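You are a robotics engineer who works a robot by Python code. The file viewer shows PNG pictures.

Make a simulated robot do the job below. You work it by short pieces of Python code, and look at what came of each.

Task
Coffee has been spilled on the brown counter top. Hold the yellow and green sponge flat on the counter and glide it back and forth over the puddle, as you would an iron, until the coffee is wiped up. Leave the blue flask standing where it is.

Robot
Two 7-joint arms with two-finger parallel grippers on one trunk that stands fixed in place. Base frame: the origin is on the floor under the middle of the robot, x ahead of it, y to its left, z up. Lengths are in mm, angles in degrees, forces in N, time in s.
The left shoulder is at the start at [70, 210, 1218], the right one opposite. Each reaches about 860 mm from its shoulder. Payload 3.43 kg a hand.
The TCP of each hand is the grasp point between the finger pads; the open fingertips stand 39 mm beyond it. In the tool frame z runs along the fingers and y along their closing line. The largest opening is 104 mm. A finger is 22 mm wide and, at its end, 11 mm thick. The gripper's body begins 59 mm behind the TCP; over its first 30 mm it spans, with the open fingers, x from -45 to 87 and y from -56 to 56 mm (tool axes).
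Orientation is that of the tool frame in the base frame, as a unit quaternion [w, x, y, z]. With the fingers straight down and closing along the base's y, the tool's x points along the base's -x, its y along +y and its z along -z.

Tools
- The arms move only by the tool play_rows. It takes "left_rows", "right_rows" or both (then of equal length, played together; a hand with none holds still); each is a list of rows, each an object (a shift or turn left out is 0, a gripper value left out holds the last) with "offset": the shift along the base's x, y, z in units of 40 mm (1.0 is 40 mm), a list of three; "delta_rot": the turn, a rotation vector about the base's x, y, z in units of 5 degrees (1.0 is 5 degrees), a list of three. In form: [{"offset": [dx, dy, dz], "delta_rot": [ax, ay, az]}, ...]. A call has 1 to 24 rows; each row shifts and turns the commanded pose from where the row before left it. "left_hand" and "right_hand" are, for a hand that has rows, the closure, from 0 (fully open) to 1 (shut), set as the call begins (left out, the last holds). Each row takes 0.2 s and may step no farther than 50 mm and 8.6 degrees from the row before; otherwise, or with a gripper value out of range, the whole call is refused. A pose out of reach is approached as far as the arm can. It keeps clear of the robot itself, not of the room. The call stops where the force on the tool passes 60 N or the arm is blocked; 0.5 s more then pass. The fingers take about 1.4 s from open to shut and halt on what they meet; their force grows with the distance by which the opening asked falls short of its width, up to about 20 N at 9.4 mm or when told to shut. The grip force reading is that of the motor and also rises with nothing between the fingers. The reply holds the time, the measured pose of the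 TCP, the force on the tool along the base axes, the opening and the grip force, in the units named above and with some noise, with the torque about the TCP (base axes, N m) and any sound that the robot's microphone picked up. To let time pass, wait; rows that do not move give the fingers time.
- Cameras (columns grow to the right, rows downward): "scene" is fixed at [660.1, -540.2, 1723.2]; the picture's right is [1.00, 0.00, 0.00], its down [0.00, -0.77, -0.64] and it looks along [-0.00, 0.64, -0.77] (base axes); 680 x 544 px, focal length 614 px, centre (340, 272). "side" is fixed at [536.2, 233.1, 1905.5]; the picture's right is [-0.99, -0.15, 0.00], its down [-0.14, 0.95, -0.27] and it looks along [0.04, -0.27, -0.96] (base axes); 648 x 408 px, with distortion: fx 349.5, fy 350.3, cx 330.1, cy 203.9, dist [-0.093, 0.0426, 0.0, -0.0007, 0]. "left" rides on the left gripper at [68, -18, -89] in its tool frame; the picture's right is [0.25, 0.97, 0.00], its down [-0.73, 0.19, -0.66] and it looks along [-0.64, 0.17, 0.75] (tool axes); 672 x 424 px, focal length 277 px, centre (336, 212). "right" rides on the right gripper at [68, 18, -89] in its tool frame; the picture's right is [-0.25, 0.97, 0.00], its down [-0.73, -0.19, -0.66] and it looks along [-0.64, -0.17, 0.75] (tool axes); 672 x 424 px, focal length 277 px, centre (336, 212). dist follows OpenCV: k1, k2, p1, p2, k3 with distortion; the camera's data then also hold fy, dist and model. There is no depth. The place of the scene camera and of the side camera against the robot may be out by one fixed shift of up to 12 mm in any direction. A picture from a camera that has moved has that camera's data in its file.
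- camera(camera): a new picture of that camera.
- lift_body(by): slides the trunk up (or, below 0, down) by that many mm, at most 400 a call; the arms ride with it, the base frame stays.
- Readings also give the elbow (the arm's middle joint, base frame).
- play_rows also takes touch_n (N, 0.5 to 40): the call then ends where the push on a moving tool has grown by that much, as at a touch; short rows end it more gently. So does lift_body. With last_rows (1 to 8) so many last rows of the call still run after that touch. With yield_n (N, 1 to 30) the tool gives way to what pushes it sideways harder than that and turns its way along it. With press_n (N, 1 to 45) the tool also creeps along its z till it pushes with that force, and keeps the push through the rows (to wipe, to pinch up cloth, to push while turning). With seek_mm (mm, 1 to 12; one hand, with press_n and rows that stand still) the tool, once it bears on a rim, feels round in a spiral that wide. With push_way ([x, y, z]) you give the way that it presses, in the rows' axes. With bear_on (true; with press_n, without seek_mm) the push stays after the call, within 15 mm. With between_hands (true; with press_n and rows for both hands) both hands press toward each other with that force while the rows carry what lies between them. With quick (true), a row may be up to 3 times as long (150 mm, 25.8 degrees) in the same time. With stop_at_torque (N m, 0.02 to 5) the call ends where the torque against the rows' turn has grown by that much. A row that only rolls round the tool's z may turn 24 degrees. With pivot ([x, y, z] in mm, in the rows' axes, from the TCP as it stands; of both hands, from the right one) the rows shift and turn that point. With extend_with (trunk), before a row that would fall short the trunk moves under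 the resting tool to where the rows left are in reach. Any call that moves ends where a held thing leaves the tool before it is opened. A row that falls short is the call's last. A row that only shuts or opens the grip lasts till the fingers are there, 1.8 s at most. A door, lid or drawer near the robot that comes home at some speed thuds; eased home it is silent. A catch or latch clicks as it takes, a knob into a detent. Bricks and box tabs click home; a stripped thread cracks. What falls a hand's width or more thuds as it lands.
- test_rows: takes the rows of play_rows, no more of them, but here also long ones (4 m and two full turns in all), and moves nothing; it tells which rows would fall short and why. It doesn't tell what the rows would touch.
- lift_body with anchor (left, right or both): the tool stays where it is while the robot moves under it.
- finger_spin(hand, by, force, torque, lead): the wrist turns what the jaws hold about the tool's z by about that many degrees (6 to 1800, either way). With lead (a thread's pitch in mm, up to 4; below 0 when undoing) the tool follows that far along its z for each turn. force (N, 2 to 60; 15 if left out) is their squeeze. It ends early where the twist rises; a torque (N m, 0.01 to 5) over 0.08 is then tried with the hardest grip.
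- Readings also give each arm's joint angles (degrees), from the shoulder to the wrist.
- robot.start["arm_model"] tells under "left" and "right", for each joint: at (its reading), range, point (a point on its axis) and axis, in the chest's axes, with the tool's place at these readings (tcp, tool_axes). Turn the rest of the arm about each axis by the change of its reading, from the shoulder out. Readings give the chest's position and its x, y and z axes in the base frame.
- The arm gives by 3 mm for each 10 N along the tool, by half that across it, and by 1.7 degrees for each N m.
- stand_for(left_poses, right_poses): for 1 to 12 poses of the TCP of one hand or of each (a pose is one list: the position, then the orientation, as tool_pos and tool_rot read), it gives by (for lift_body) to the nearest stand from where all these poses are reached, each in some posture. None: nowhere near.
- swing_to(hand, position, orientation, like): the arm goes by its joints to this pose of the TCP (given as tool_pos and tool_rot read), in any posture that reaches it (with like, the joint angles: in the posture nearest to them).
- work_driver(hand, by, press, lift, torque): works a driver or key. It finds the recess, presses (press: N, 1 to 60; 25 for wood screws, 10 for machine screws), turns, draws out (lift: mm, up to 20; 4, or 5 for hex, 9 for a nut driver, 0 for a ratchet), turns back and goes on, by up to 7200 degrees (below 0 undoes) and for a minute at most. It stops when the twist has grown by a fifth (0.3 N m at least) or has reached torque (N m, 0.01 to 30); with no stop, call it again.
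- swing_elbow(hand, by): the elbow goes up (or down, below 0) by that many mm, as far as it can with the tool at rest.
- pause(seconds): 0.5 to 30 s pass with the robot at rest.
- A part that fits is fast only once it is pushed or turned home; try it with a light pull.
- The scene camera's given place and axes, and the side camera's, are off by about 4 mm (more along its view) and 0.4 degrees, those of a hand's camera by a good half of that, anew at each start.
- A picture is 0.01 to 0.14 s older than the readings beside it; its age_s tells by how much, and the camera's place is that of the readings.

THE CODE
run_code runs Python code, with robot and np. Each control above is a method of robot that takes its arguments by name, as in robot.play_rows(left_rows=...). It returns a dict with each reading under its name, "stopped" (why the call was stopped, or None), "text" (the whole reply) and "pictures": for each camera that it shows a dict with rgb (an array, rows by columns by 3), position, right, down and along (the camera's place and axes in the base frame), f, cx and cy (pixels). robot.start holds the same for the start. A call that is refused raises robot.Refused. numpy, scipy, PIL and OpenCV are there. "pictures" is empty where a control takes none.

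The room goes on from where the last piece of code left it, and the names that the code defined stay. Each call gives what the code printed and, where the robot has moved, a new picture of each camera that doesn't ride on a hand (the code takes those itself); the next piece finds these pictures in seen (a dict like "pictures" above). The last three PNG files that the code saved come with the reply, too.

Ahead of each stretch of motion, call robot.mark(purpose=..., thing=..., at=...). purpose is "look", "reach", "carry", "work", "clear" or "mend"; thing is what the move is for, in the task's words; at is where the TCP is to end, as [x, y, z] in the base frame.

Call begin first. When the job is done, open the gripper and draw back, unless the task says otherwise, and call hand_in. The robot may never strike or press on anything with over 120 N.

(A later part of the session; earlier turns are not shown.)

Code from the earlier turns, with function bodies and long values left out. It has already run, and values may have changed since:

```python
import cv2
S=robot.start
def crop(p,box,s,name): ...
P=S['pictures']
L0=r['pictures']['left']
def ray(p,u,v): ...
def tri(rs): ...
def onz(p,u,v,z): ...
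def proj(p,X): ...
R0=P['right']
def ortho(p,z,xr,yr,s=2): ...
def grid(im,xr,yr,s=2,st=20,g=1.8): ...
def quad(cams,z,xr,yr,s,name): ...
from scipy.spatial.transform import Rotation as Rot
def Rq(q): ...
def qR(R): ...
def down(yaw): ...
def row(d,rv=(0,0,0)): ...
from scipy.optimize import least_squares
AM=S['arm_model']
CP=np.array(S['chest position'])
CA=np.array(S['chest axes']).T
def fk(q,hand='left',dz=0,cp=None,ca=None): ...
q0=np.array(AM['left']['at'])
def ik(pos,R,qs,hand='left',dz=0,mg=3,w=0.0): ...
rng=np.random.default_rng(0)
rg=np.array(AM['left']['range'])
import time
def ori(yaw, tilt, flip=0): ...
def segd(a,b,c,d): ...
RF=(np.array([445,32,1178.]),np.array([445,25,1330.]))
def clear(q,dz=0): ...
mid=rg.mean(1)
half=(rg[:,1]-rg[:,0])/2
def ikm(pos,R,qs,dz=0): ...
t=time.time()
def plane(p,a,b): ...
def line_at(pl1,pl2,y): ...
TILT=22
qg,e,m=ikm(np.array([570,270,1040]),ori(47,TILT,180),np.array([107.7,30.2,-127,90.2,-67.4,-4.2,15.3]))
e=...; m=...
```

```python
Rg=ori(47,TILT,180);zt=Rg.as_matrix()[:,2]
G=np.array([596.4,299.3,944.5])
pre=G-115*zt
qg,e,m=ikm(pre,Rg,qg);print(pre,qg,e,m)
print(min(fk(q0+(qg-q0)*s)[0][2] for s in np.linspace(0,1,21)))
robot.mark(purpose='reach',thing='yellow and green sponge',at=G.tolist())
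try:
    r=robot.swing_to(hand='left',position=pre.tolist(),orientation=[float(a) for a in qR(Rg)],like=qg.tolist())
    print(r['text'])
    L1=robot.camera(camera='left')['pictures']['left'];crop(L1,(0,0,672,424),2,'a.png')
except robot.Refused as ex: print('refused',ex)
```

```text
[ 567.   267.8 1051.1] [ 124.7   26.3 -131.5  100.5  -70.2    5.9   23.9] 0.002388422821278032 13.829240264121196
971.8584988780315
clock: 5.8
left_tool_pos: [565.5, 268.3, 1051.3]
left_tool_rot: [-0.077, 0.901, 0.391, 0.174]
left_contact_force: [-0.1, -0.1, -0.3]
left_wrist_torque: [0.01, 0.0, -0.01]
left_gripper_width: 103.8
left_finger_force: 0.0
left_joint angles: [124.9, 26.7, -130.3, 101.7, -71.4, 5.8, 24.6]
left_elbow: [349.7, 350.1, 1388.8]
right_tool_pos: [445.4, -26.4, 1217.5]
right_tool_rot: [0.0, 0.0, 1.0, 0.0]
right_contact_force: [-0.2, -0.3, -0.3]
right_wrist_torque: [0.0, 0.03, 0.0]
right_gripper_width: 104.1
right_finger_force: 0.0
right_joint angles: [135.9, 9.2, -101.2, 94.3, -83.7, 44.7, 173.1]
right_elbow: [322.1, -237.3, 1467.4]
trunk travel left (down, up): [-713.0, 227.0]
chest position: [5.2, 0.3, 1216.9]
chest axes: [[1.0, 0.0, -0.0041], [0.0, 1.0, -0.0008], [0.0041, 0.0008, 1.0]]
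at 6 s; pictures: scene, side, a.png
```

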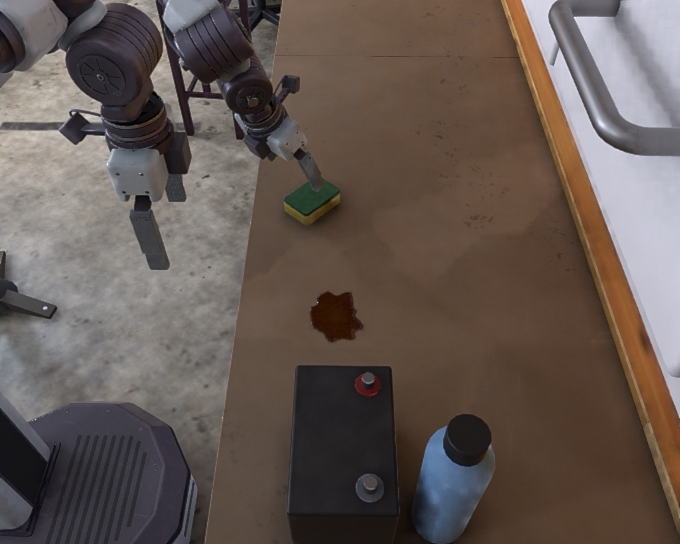

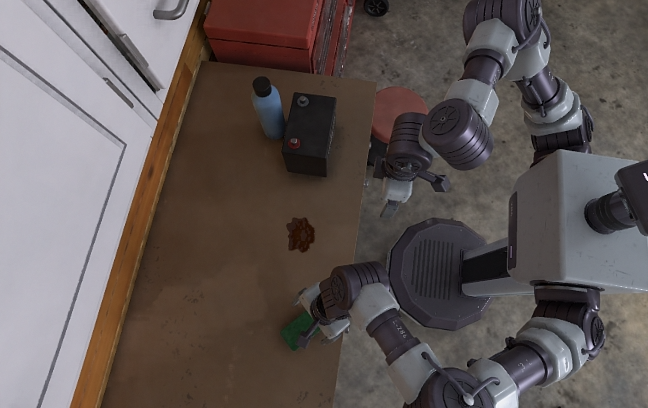

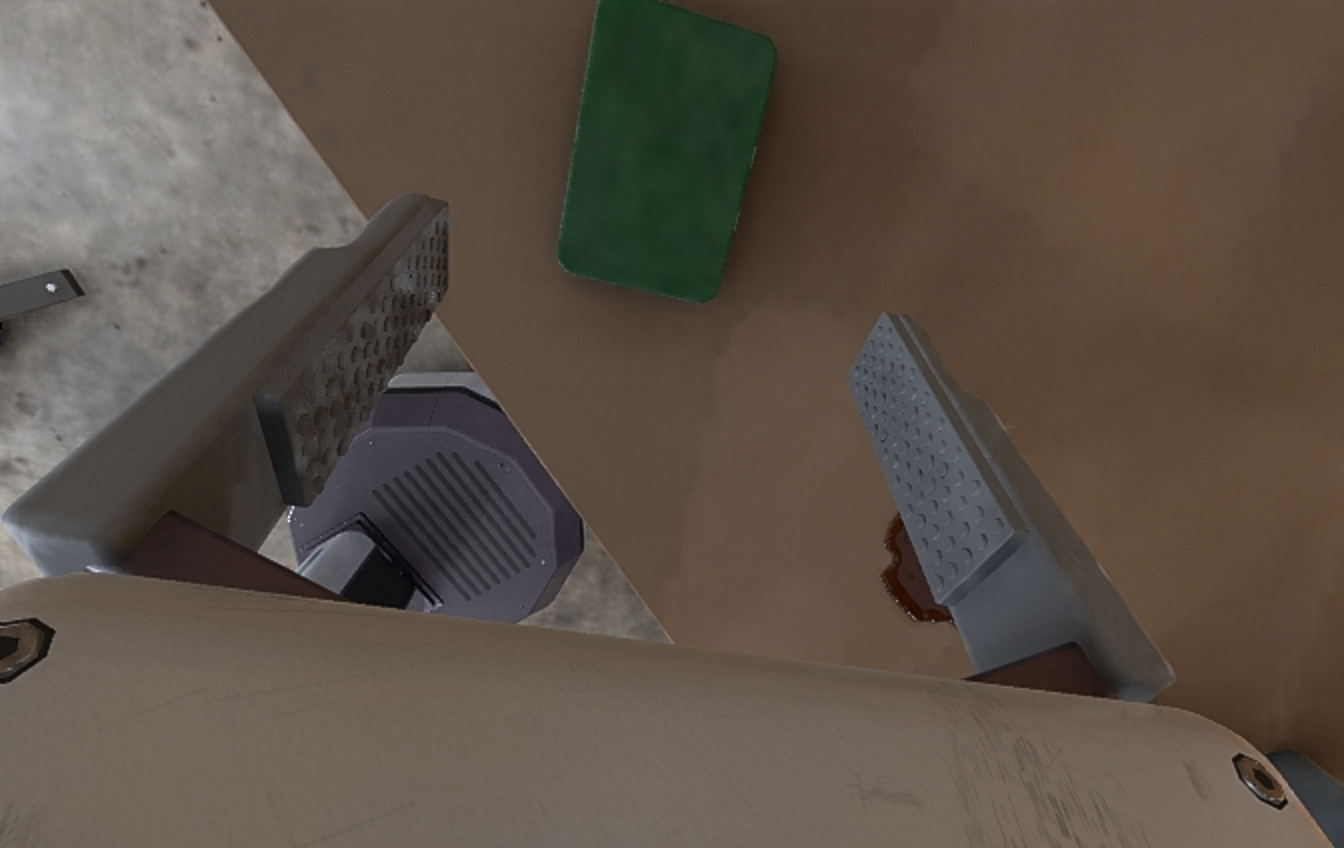

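```python
quad([L1,L0,R0],927,(520,690),(230,400),3,'a.png')
def greenrect(p,z,xr=(520,690),yr=(230,400),s=3):
    im=ortho(p,z,xr,yr,s).astype(int)
    m=((im[...,1]-im[...,0])>3).astype(np.uint8)
    c=max(cv2.findContours(m,cv2.RETR_EXTERNAL,cv2.CHAIN_APPROX_NONE)[0],key=cv2.contourArea)
    (u,v),(w,h),a=cv2.minAreaRect(c)
    return np.array([xr[0]+u/s,yr[1]-v/s,w/s,h/s,a])
for z in (923,927,931):
    print(z,[greenrect(p,z) for p in (L1,L0,R0,P['side'],P['scene'])])
# bottom corner heights
for nm,p,uvb,uvt in [('L0',L0,(275+41.8,150+11.8),(275+40.8,150+21.8)),('scene',P['scene'],(270+37.2,160+65.7),(270+36.2,160+54.2))]:
    T=onz(p,*uvt,927);o,d=ray(p,*uvb);s=((T-o)[:2]@d[:2])/(d[:2]@d[:2]);print(nm,T,o+s*d)
YW=-45
u=np.array([np.cos(np.radians(YW)),np.sin(np.radians(YW)),0]);v=np.array([-u[1],u[0],0])
C=np.array([654,44,944.5])-u*11.2
wps=[(G,47),(G+[0,0,30],47),(C+22*u+85*v+[0,0,20],YW),(C+22*u+85*v,YW),(C+22*u-55*v,YW),(C+60*v,YW),(C-22*u-55*v,YW),(C-22*u+60*v,YW),(G+[0,0,30],47)]
rows=[];pp=np.array(r['left_tool_pos']);yy=47
for w,y in wps:
    rows.append(row(w-pp,(0,0,y-yy)));pp=w;yy=y
print(robot.test_rows(left_rows=rows)['text'])
# puddle extent in u,v
im=ortho(P['scene'],898,(590,720),(-20,130),2).astype(int)
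ys,xs=np.nonzero(im[...,1]<50);pts=np.stack([590+xs/2+1,130-ys/2-11.5],1)-[654,44]
print((pts@u[:2]).min(),(pts@u[:2]).max(),(pts@v[:2]).min(),(pts@v[:2]).max())
```

```text
923 [array([601.9, 312.2,  68.8, 100.4,  42.8]), array([606.1, 307.6,  68.7, 100. ,  42.7]), array([607.1, 310.8,  66.1, 101.9,  42.8]), array([603.4, 318.2,  66.7,  96.3,  43.4]), array([605.8, 321.8,  67.2,  97.4,  43. ])]
927 [array([601.4, 311.9,  67.6,  98.7,  42.9]), array([602.9, 307.2,  68.1,  98.8,  42.6]), array([604.7, 307.4,  65.5, 100.7,  42.9]), array([603.1, 317.9,  66.4,  96. ,  43.5]), array([606.1, 317.4,  66.8,  97.1,  43. ])]
931 [array([601. , 311.8,  66.5,  97. ,  42.8]), array([599.8, 306.7,  67.3,  97.8,  42.6]), array([602.3, 304.1,  64.8,  99.8,  42.8]), array([602.8, 317.4,  66.2,  95.5,  43.6]), array([606.4, 313.2,  66.5,  96.6,  42.9])]
L0 [550.9 293.5 927. ] [550.9 293.4 896.9]
scene [597.  266.5 927. ] [597.5 266.6 896.8]
every row is in reach
-51.2652416360247 51.61879502661797 -42.07285348059958 53.033008588991066
at 6 s; pictures: scene, side, a.png
```

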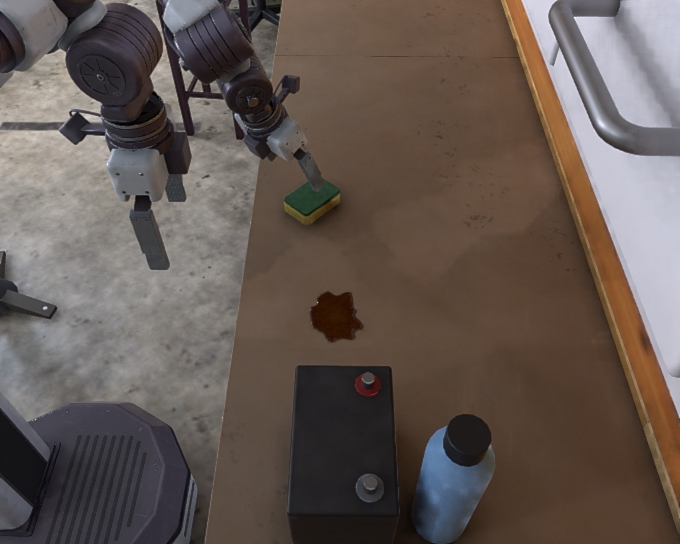

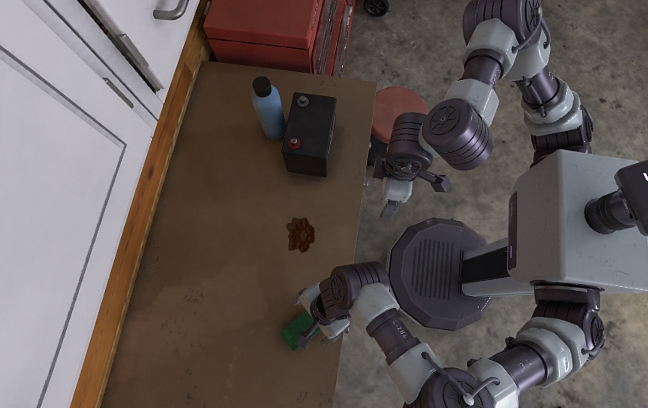

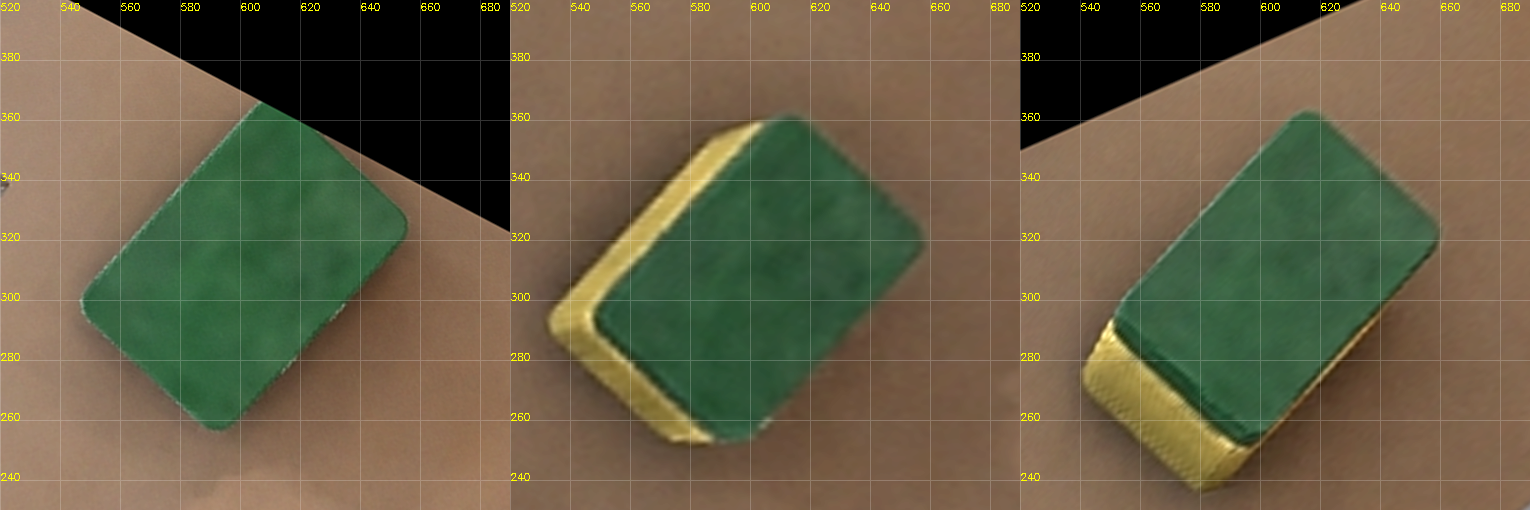

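```python
def st(r):
    print('t',r['clock'],'stop',r['stopped'],'pos',r['left_tool_pos'],'F',r['left_contact_force'],'T',r['left_wrist_torque'],'w',r['left_gripper_width'],'gf',r['left_finger_force'],'\n q',r['left_joint angles'],'elb',r['left_elbow'])
def ease(n):
    s=np.linspace(0,1,n+1);return s*s*(3-2*s)
def line(d,n,rv=(0,0,0)):
    return [row(np.array(d)*k,np.array(rv)*k) for k in np.diff(ease(n))]
G=np.array([594.4,301.8,947.5])
cur=np.array(r['left_tool_pos'])
rv=(Rg*Rq(r['left_tool_rot']).inv()).as_rotvec(degrees=True);print(rv)
robot.mark(purpose='reach',thing='yellow and green sponge',at=G.tolist())
r=robot.play_rows(left_rows=line(G-cur,7),left_hand=0.12);st(r)
L2=robot.camera(camera='left')['pictures']['left'];crop(L2,(0,0,672,424),2,'a.png')
p=robot.camera(camera='scene')['pictures']['scene'];crop(p,(260,140,370,240),8,'b.png')
```

```text
[-0.1 -0.2  0.1]
t 7.5 stop None pos [594.1, 300.6, 947.8] F [0.3, -0.2, 0.5] T [0.0, 0.0, -0.01] w 91.8 gf 0.1 
 q [108.7, 30.5, -127.7, 91.5, -67.8, -5.8, 15.9] elb [378.5, 367.3, 1302.3]
at 8 s; pictures: scene, side, a.png, b.png
```

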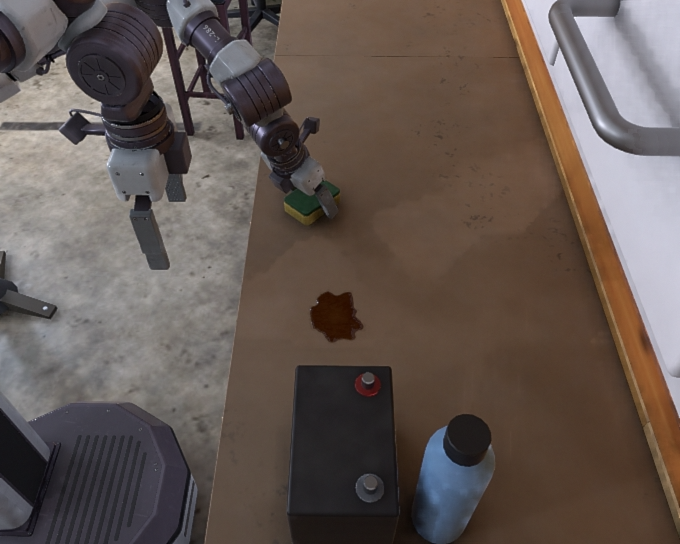

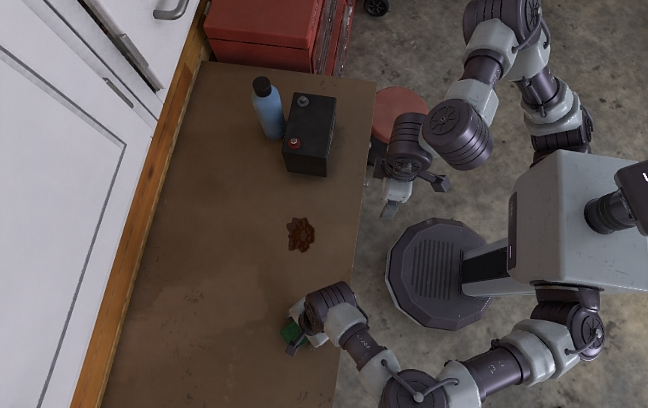

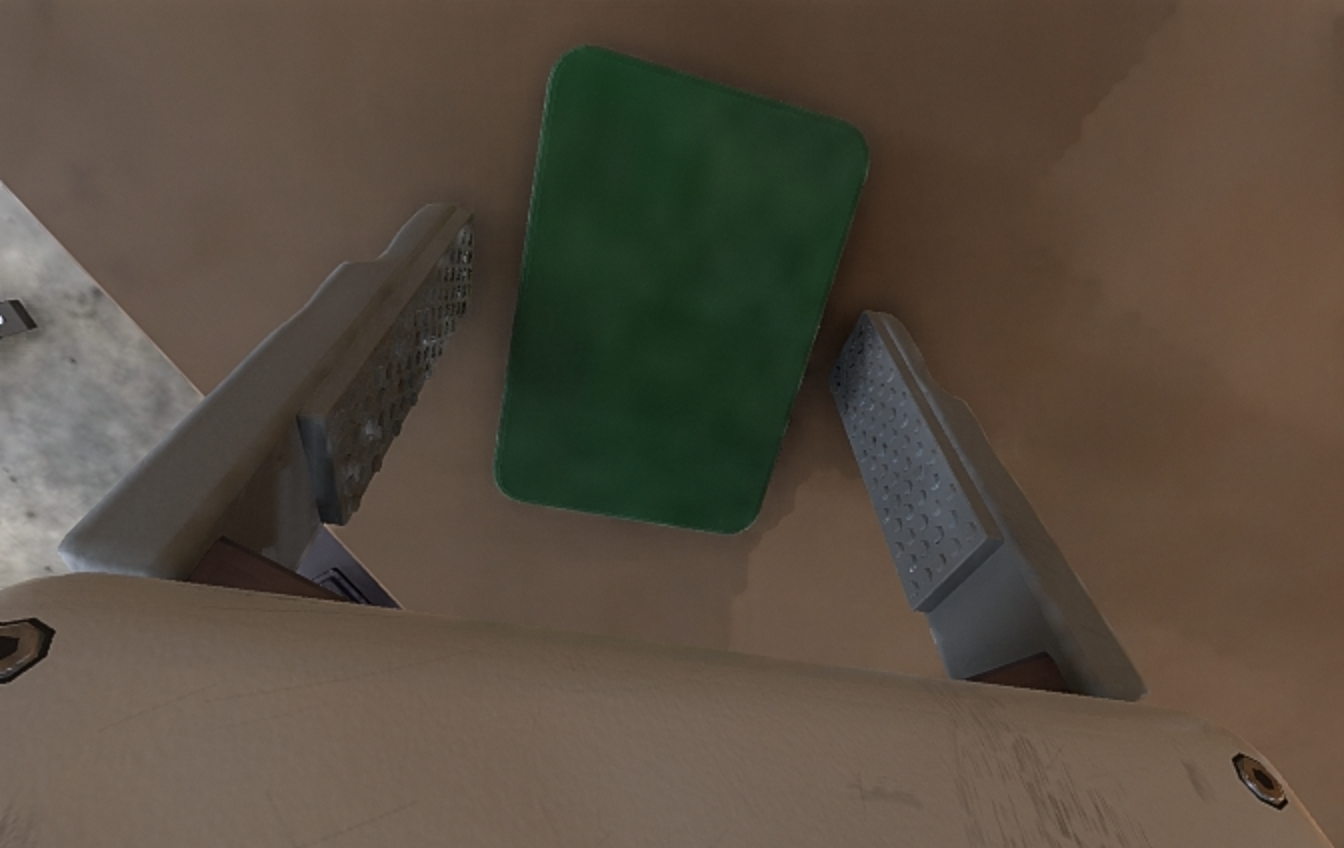

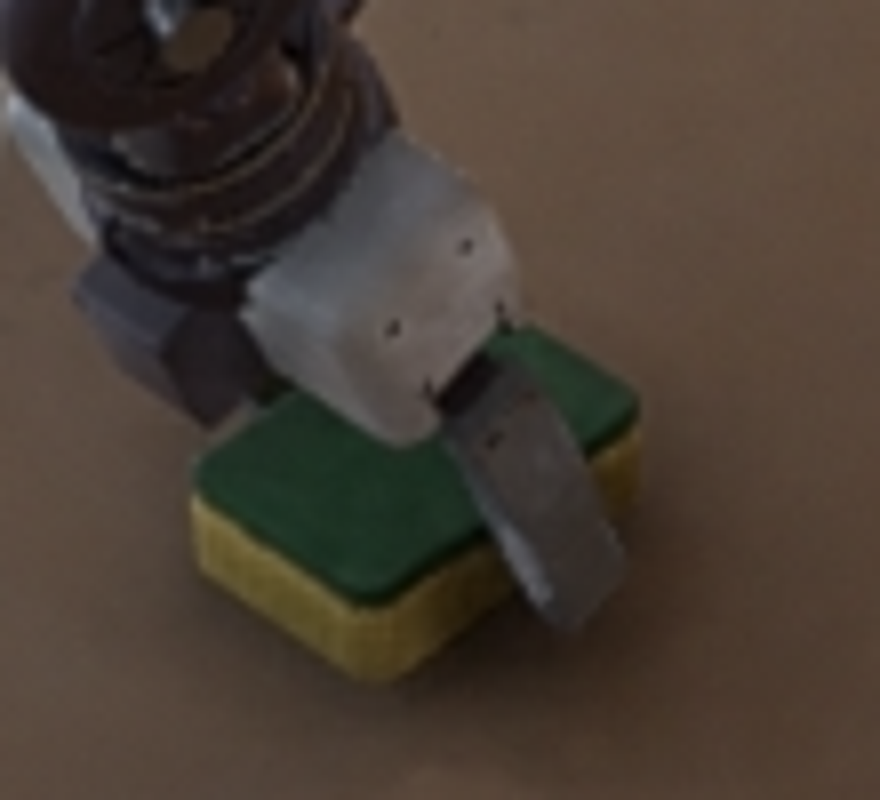

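```python
for z in (924,927,930,933):
    print(z,[greenrect(p,z) for p in (L1,L2)])
r=robot.play_rows(left_rows=[row((0,0,0))],left_hand=1.0);st(r)
L3=robot.camera(camera='left')['pictures']['left'];crop(L3,(0,0,672,424),2,'a.png')
p=robot.camera(camera='scene')['pictures']['scene'];crop(p,(260,140,370,240),8,'b.png')
print(greenrect(L3,930))
```

```text
924 [array([601.7, 312.1,  68.5,  99.9,  42.8]), array([600.8, 308.6,  70.8, 103.4,  42.7])]
927 [array([601.4, 311.9,  67.6,  98.7,  42.9]), array([600.9, 309.1,  69.2, 101. ,  42.7])]
930 [array([601.1, 311.8,  66.7,  97.3,  42.8]), array([600.9, 309.7,  67.6,  98.6,  42.7])]
933 [array([600.7, 311.7,  65.9,  96.1,  42.8]), array([600.9, 310.3,  65.9,  96.2,  42.7])]
t 9.7 stop None pos [596.2, 301.5, 949.0] F [0.0, 0.4, 1.6] T [0.02, -0.03, -0.03] w 20.8 gf 17.7 
 q [108.8, 30.5, -127.6, 91.4, -67.9, -5.9, 15.8] elb [378.5, 367.3, 1302.3]
[598.9 309.1  61.5 105.2  44.7]
at 10 s; pictures: scene, side, a.png, b.png
```

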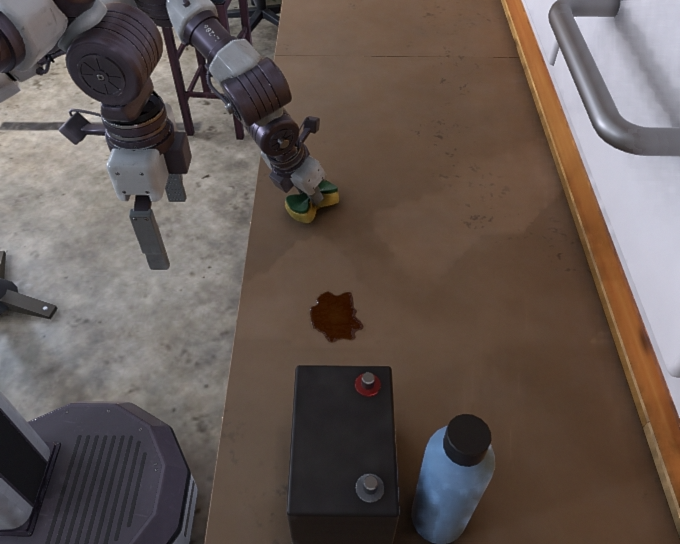

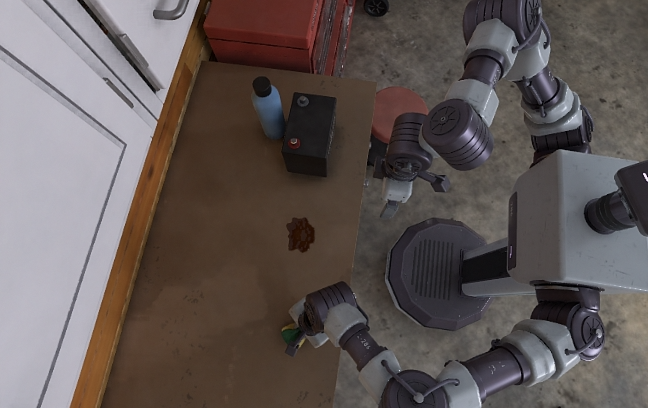

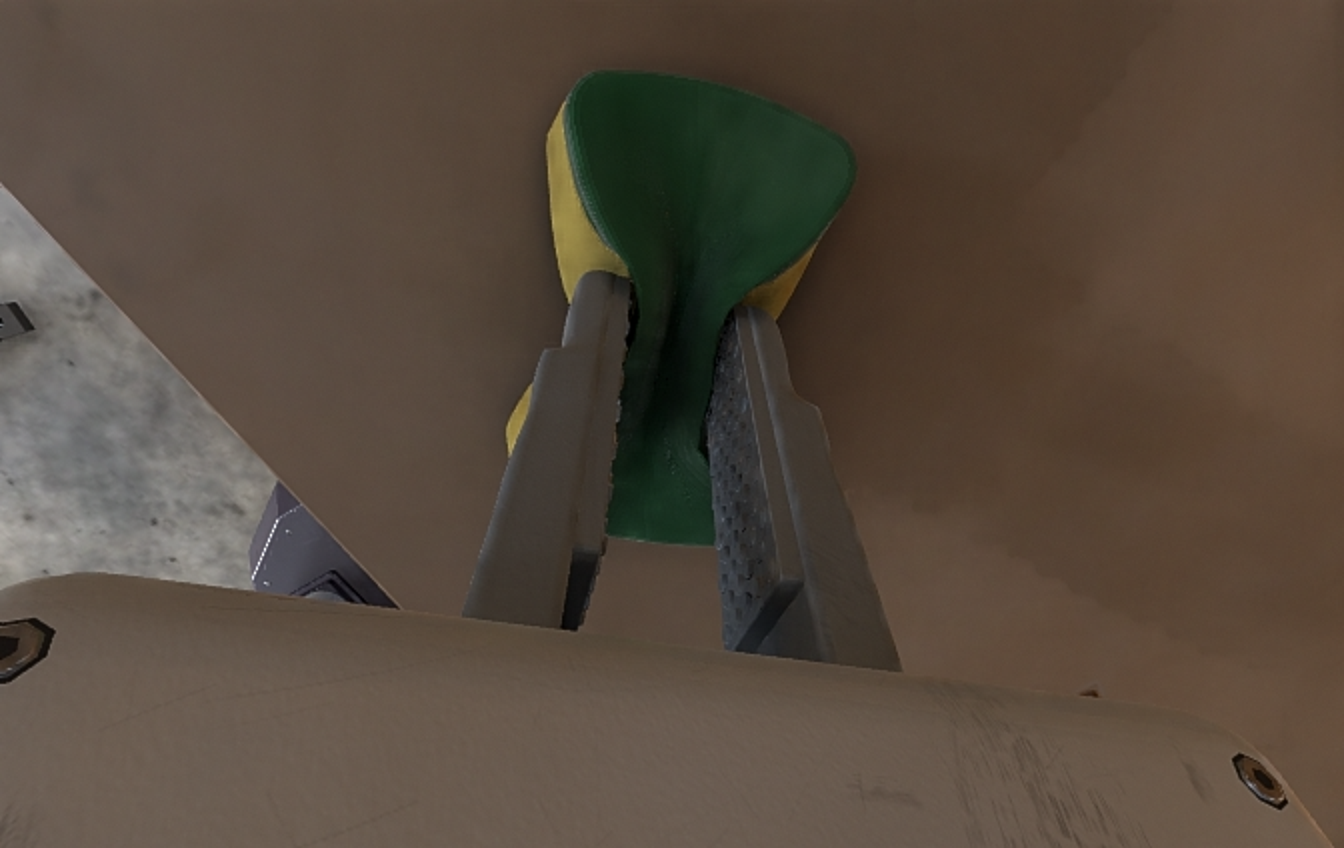

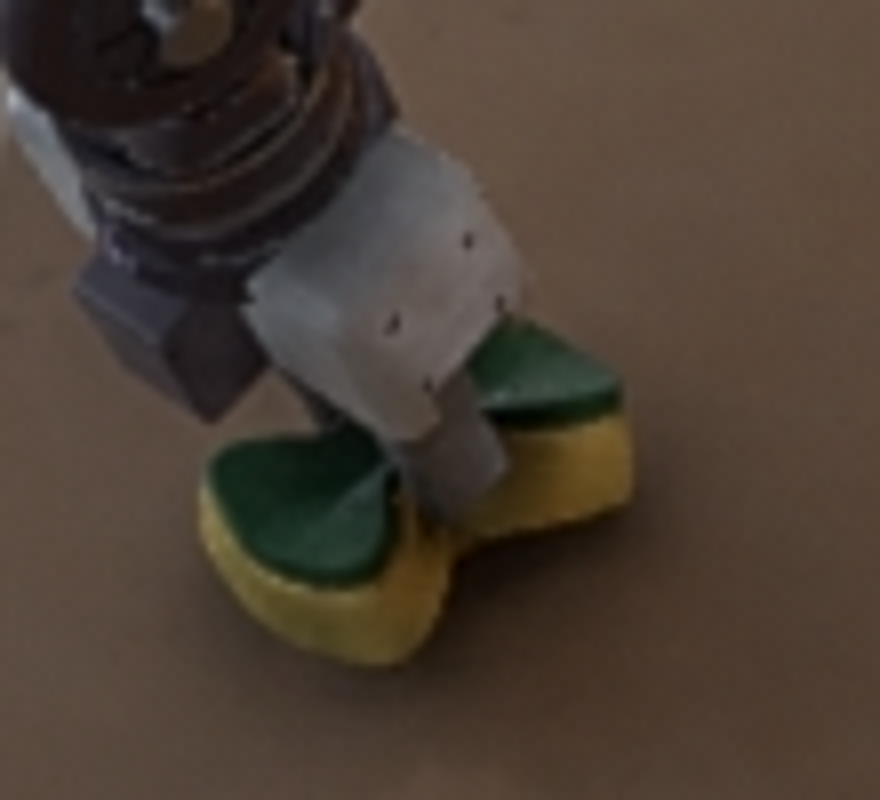

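```python
robot.mark(purpose='mend',thing='yellow and green sponge',at=G.tolist())
r=robot.play_rows(left_rows=[row((0,0,0))],left_hand=0.57);st(r)
L4=robot.camera(camera='left')['pictures']['left'];crop(L4,(0,0,672,424),2,'a.png')
p=robot.camera(camera='scene')['pictures']['scene'];crop(p,(260,140,370,240),8,'b.png')
print(r['text'])
```

```text
t 10.2 stop None pos [595.1, 301.4, 948.0] F [-0.8, -1.1, 0.5] T [-0.01, -0.03, -0.01] w 46.3 gf 4.2 
 q [108.7, 30.6, -127.6, 91.6, -67.9, -6.0, 15.9] elb [379.0, 372.9, 1301.9]
clock: 10.2
left_tool_pos: [595.1, 301.4, 948.0]
left_tool_rot: [-0.076, 0.901, 0.39, 0.174]
left_contact_force: [-0.8, -1.1, 0.5]
left_mean force: [0.33, 0.45, 1.26]
left_wrist_torque: [-0.01, -0.03, -0.01]
left_gripper_width: 46.3
left_finger_force: 4.2
left_joint angles: [108.7, 30.6, -127.6, 91.6, -67.9, -6.0, 15.9]
left_elbow: [379.0, 372.9, 1301.9]
right_tool_pos: [445.4, -26.4, 1217.5]
right_tool_rot: [0.0, 0.0, 1.0, 0.0]
right_contact_force: [-0.5, 0.4, -0.5]
right_mean force: [0.1, 0.23, 0.16]
right_wrist_torque: [-0.01, 0.0, 0.02]
right_gripper_width: 104.1
right_finger_force: 0.2
right_joint angles: [135.9, 9.2, -101.2, 94.3, -83.8, 44.7, 173.1]
right_elbow: [320.0, -236.0, 1467.5]
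left joints allow a turn about the tool's z of: [190.0, -160.0]
trunk travel left (down, up): [-713.0, 227.0]
chest position: [5.2, 0.4, 1216.6]
chest axes: [[1.0, 0.0, -0.0041], [0.0, 1.0, -0.0009], [0.0041, 0.0009, 1.0]]
at 10 s; pictures: scene, side, a.png, b.png
```

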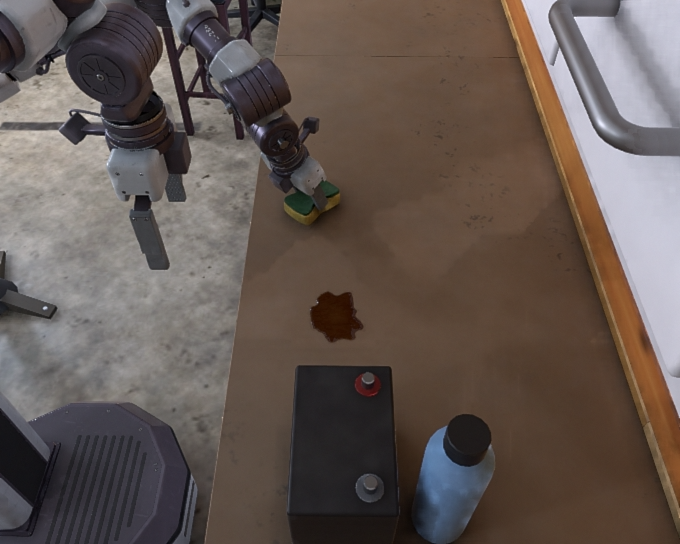

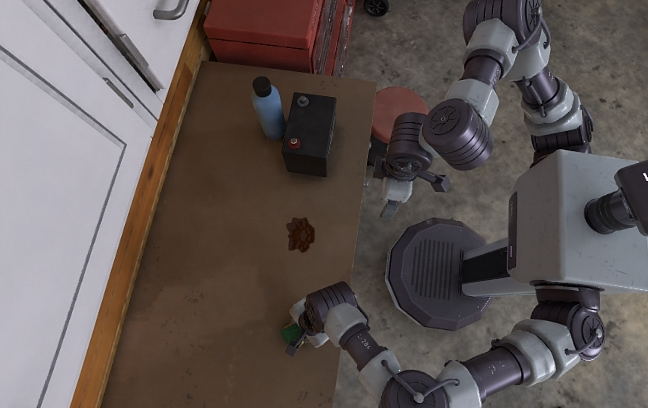

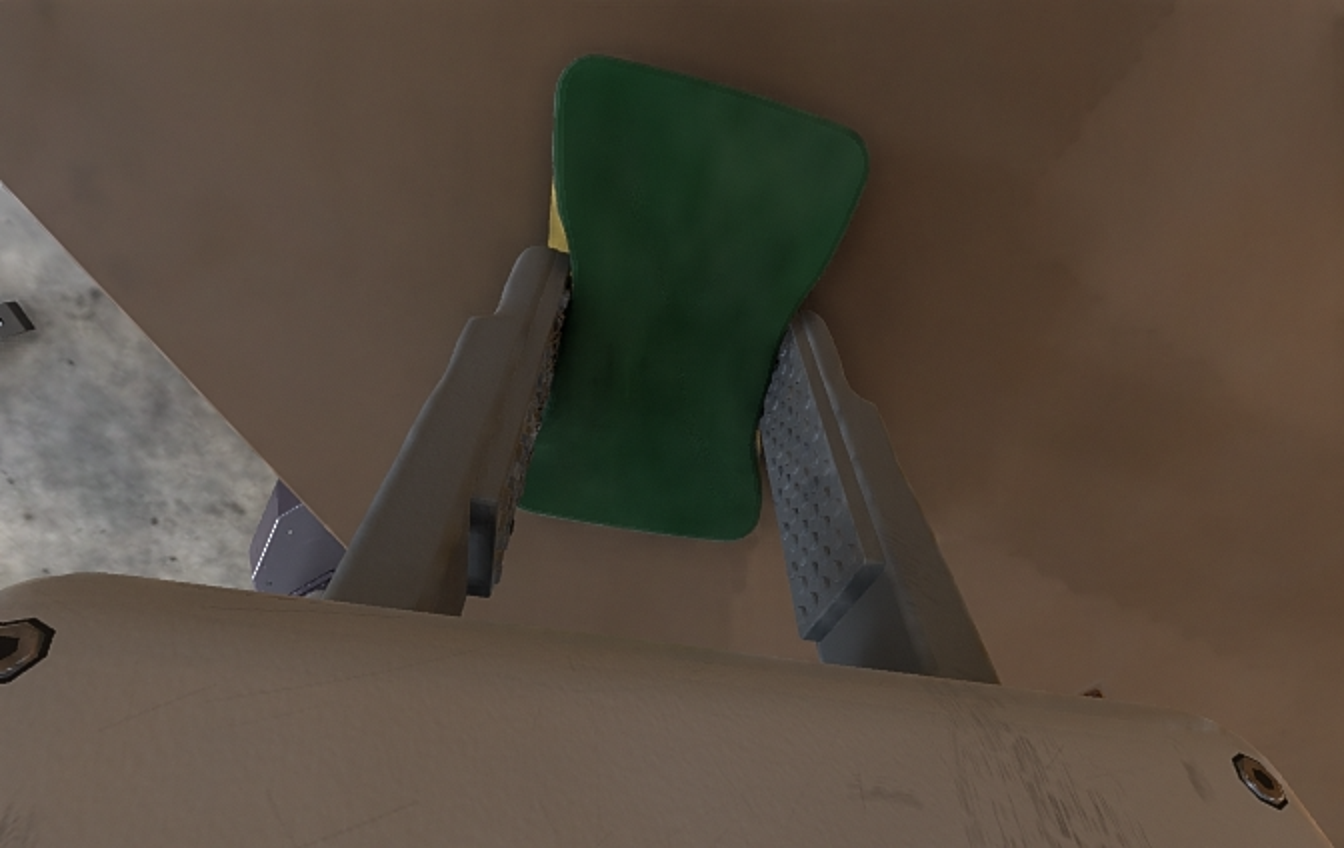

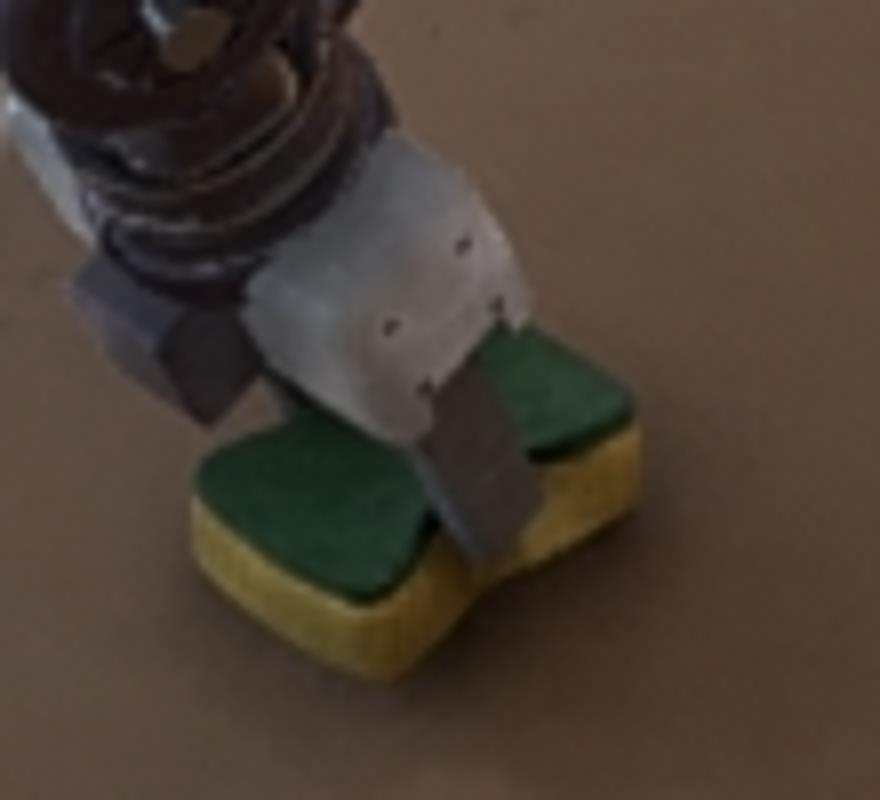

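```python
C=np.array([652.5,46.5,947.5])-u*10.5
W0=C+22*u+90*v+[0,0,-1.5]
def arc(d,dyaw,h,n=17):
    w=np.ones(n);w[:3]=[0.03,.35,.75];w[-3:]=[.7,.3,0.02];s=np.r_[0,np.cumsum(w)/w.sum()]
    zz=np.ones(n+1);zz[:4]=[0,.35,.75,.95];zz[-5:]=[.95,.8,.5,.2,0]
    pts=s[:,None]*np.array(d)+zz[:,None]*np.array([0,0,h])
    return [row(a,(0,0,b*dyaw)) for a,b in zip(np.diff(pts,axis=0),np.diff(s))]
rows=arc(W0-G,YW-47,30)
print(robot.test_rows(left_rows=rows)['text'])
robot.mark(purpose='carry',thing='yellow and green sponge',at=W0.tolist())
r=robot.play_rows(left_rows=rows+[row((0,0,0))]*2);st(r);print(r.get('left_mean force'))
L5=robot.camera(camera='left')['pictures']['left'];crop(L5,(0,0,672,424),2,'a.png')
p=robot.camera(camera='scene')['pictures']['scene'];crop(p,(270,220,440,370),6,'b.png')
```

```text
every row is in reach
t 14.6 stop None pos [726.9, 100.5, 947.2] F [0.6, 1.2, 0.6] T [0.0, -0.05, -0.06] w 46.8 gf 4.7 
 q [98.5, 9.0, -125.5, 47.9, -43.6, 27.4, -81.4] elb [426.7, 237.4, 1250.6]
[0.13, 0.13, 0.61]
at 15 s; pictures: scene, side, a.png, b.png
```

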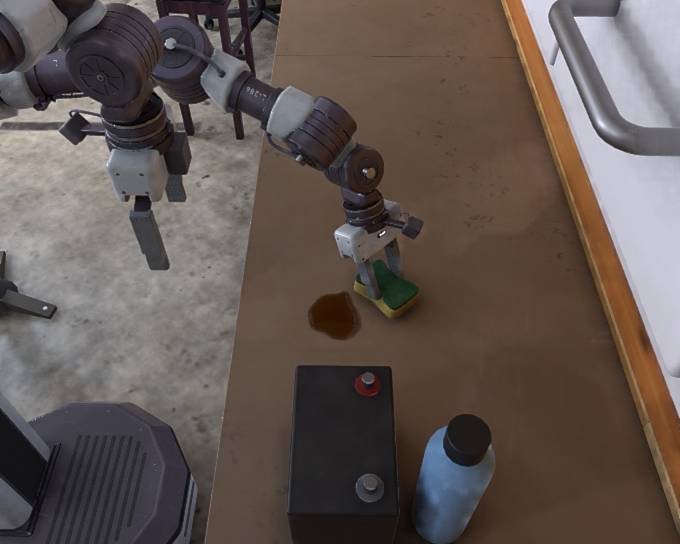

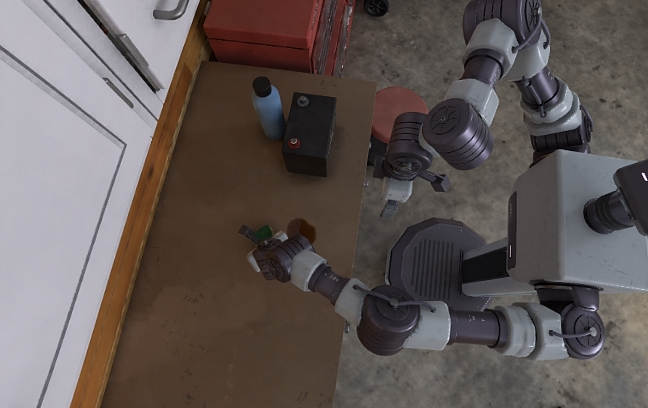

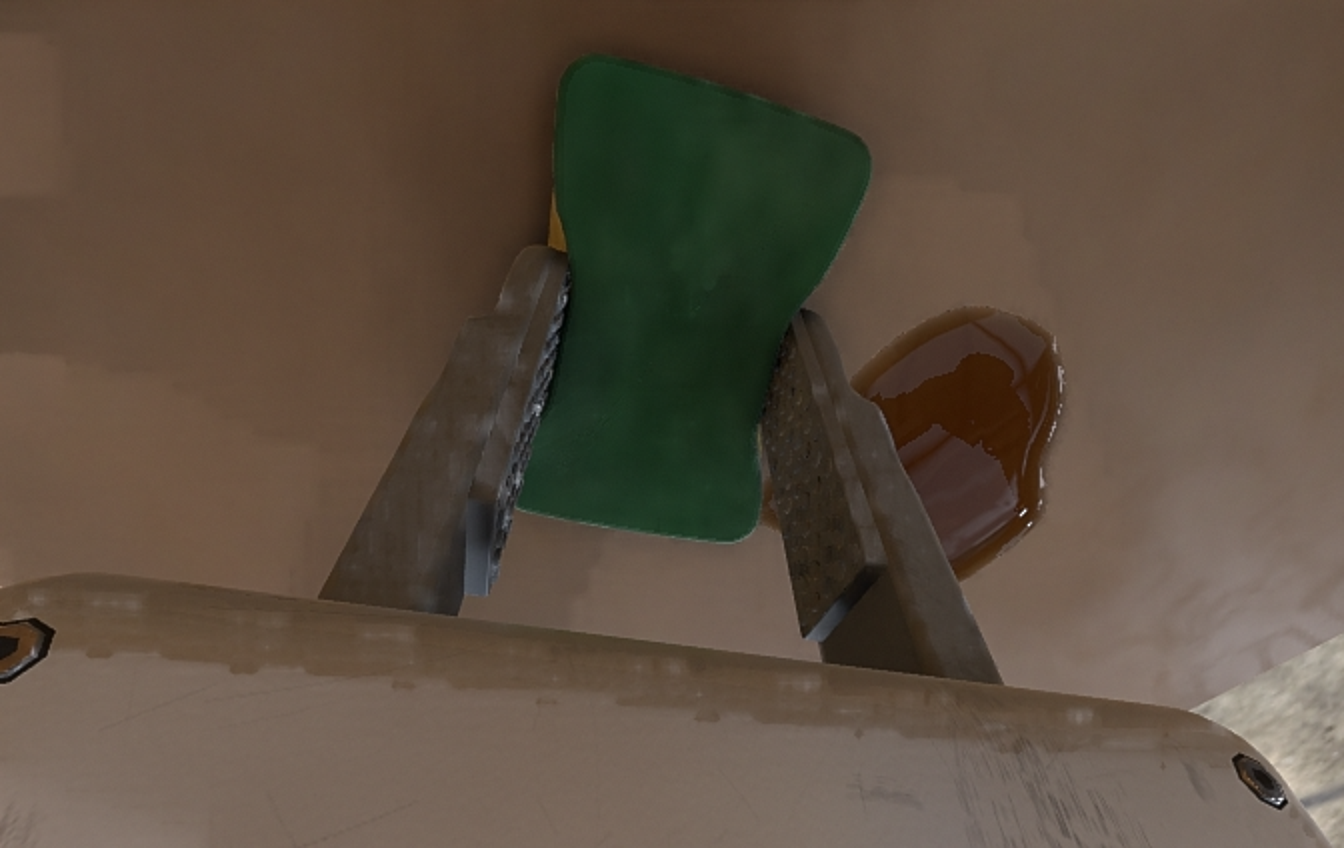

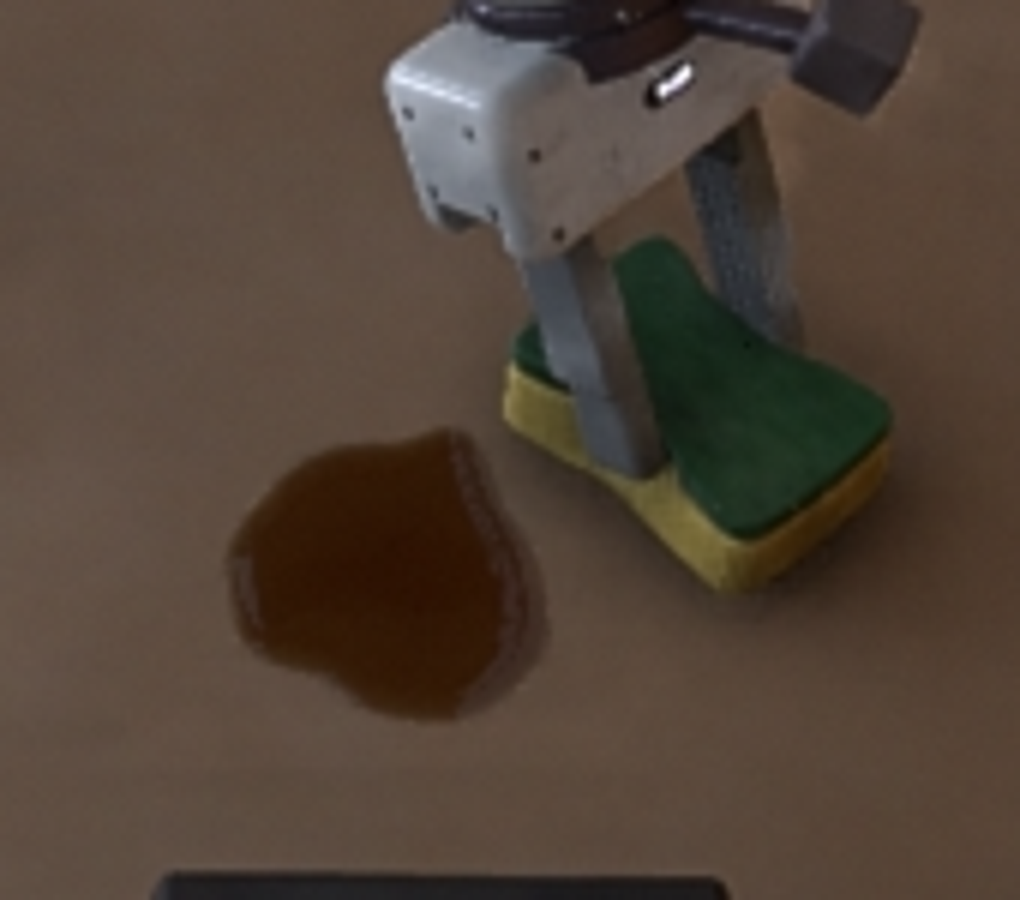

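```python
def stroke(du,dv,n,dz=0):
    w=np.ones(n);w[0]=w[-1]=.5;w/=w.sum()
    return [row((du*u+dv*v+[0,0,dz])*k) for k in w]
def look():
    global L,SC,SD
    L=robot.camera(camera='left')['pictures']['left'];crop(L,(0,0,672,424),2,'a.png')
    SC=robot.camera(camera='scene')['pictures']['scene'];crop(SC,(250,220,440,380),6,'b.png')
rows=[row((0,0,-1.5))]+stroke(0,-138,12)+stroke(0,128,11)
print(robot.test_rows(left_rows=rows)['text'])
robot.mark(purpose='work',thing='wipe the coffee puddle with the sponge',at=(C+22*u+80*v).tolist())
r=robot.play_rows(left_rows=rows,press_n=3.5,push_way=[0,0,-1]);st(r);print(r['text'][:400])
look()
```

```text
every row is in reach
t 20.0 stop None pos [717.1, 92.6, 942.2] F [-2.0, -2.8, 3.4] T [-0.08, 0.05, 0.0] w 46.8 gf 5.3 
 q [98.1, 9.6, -123.4, 50.3, -44.9, 25.0, -81.2] elb [424.3, 245.6, 1248.9]
clock: 20.0
left_tool_pos: [717.1, 92.6, 942.2]
left_tool_rot: [0.075, 0.907, -0.376, 0.175]
left_contact_force: [-2.0, -2.8, 3.4]
left_wrist_torque: [-0.08, 0.05, 0.0]
left_gripper_width: 46.8
left_finger_force: 5.3
left_joint angles: [98.1, 9.6, -123.4, 50.3, -44.9, 25.0, -81.2]
left_elbow: [424.3, 245.6, 1248.9]
right_tool_pos: [444.2, -27.6, 1217.7]
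right_tool_rot: [0.001, 0.0, 1.0, 0.0]
right
at 20 s; pictures: scene, side, a.png, b.png
```

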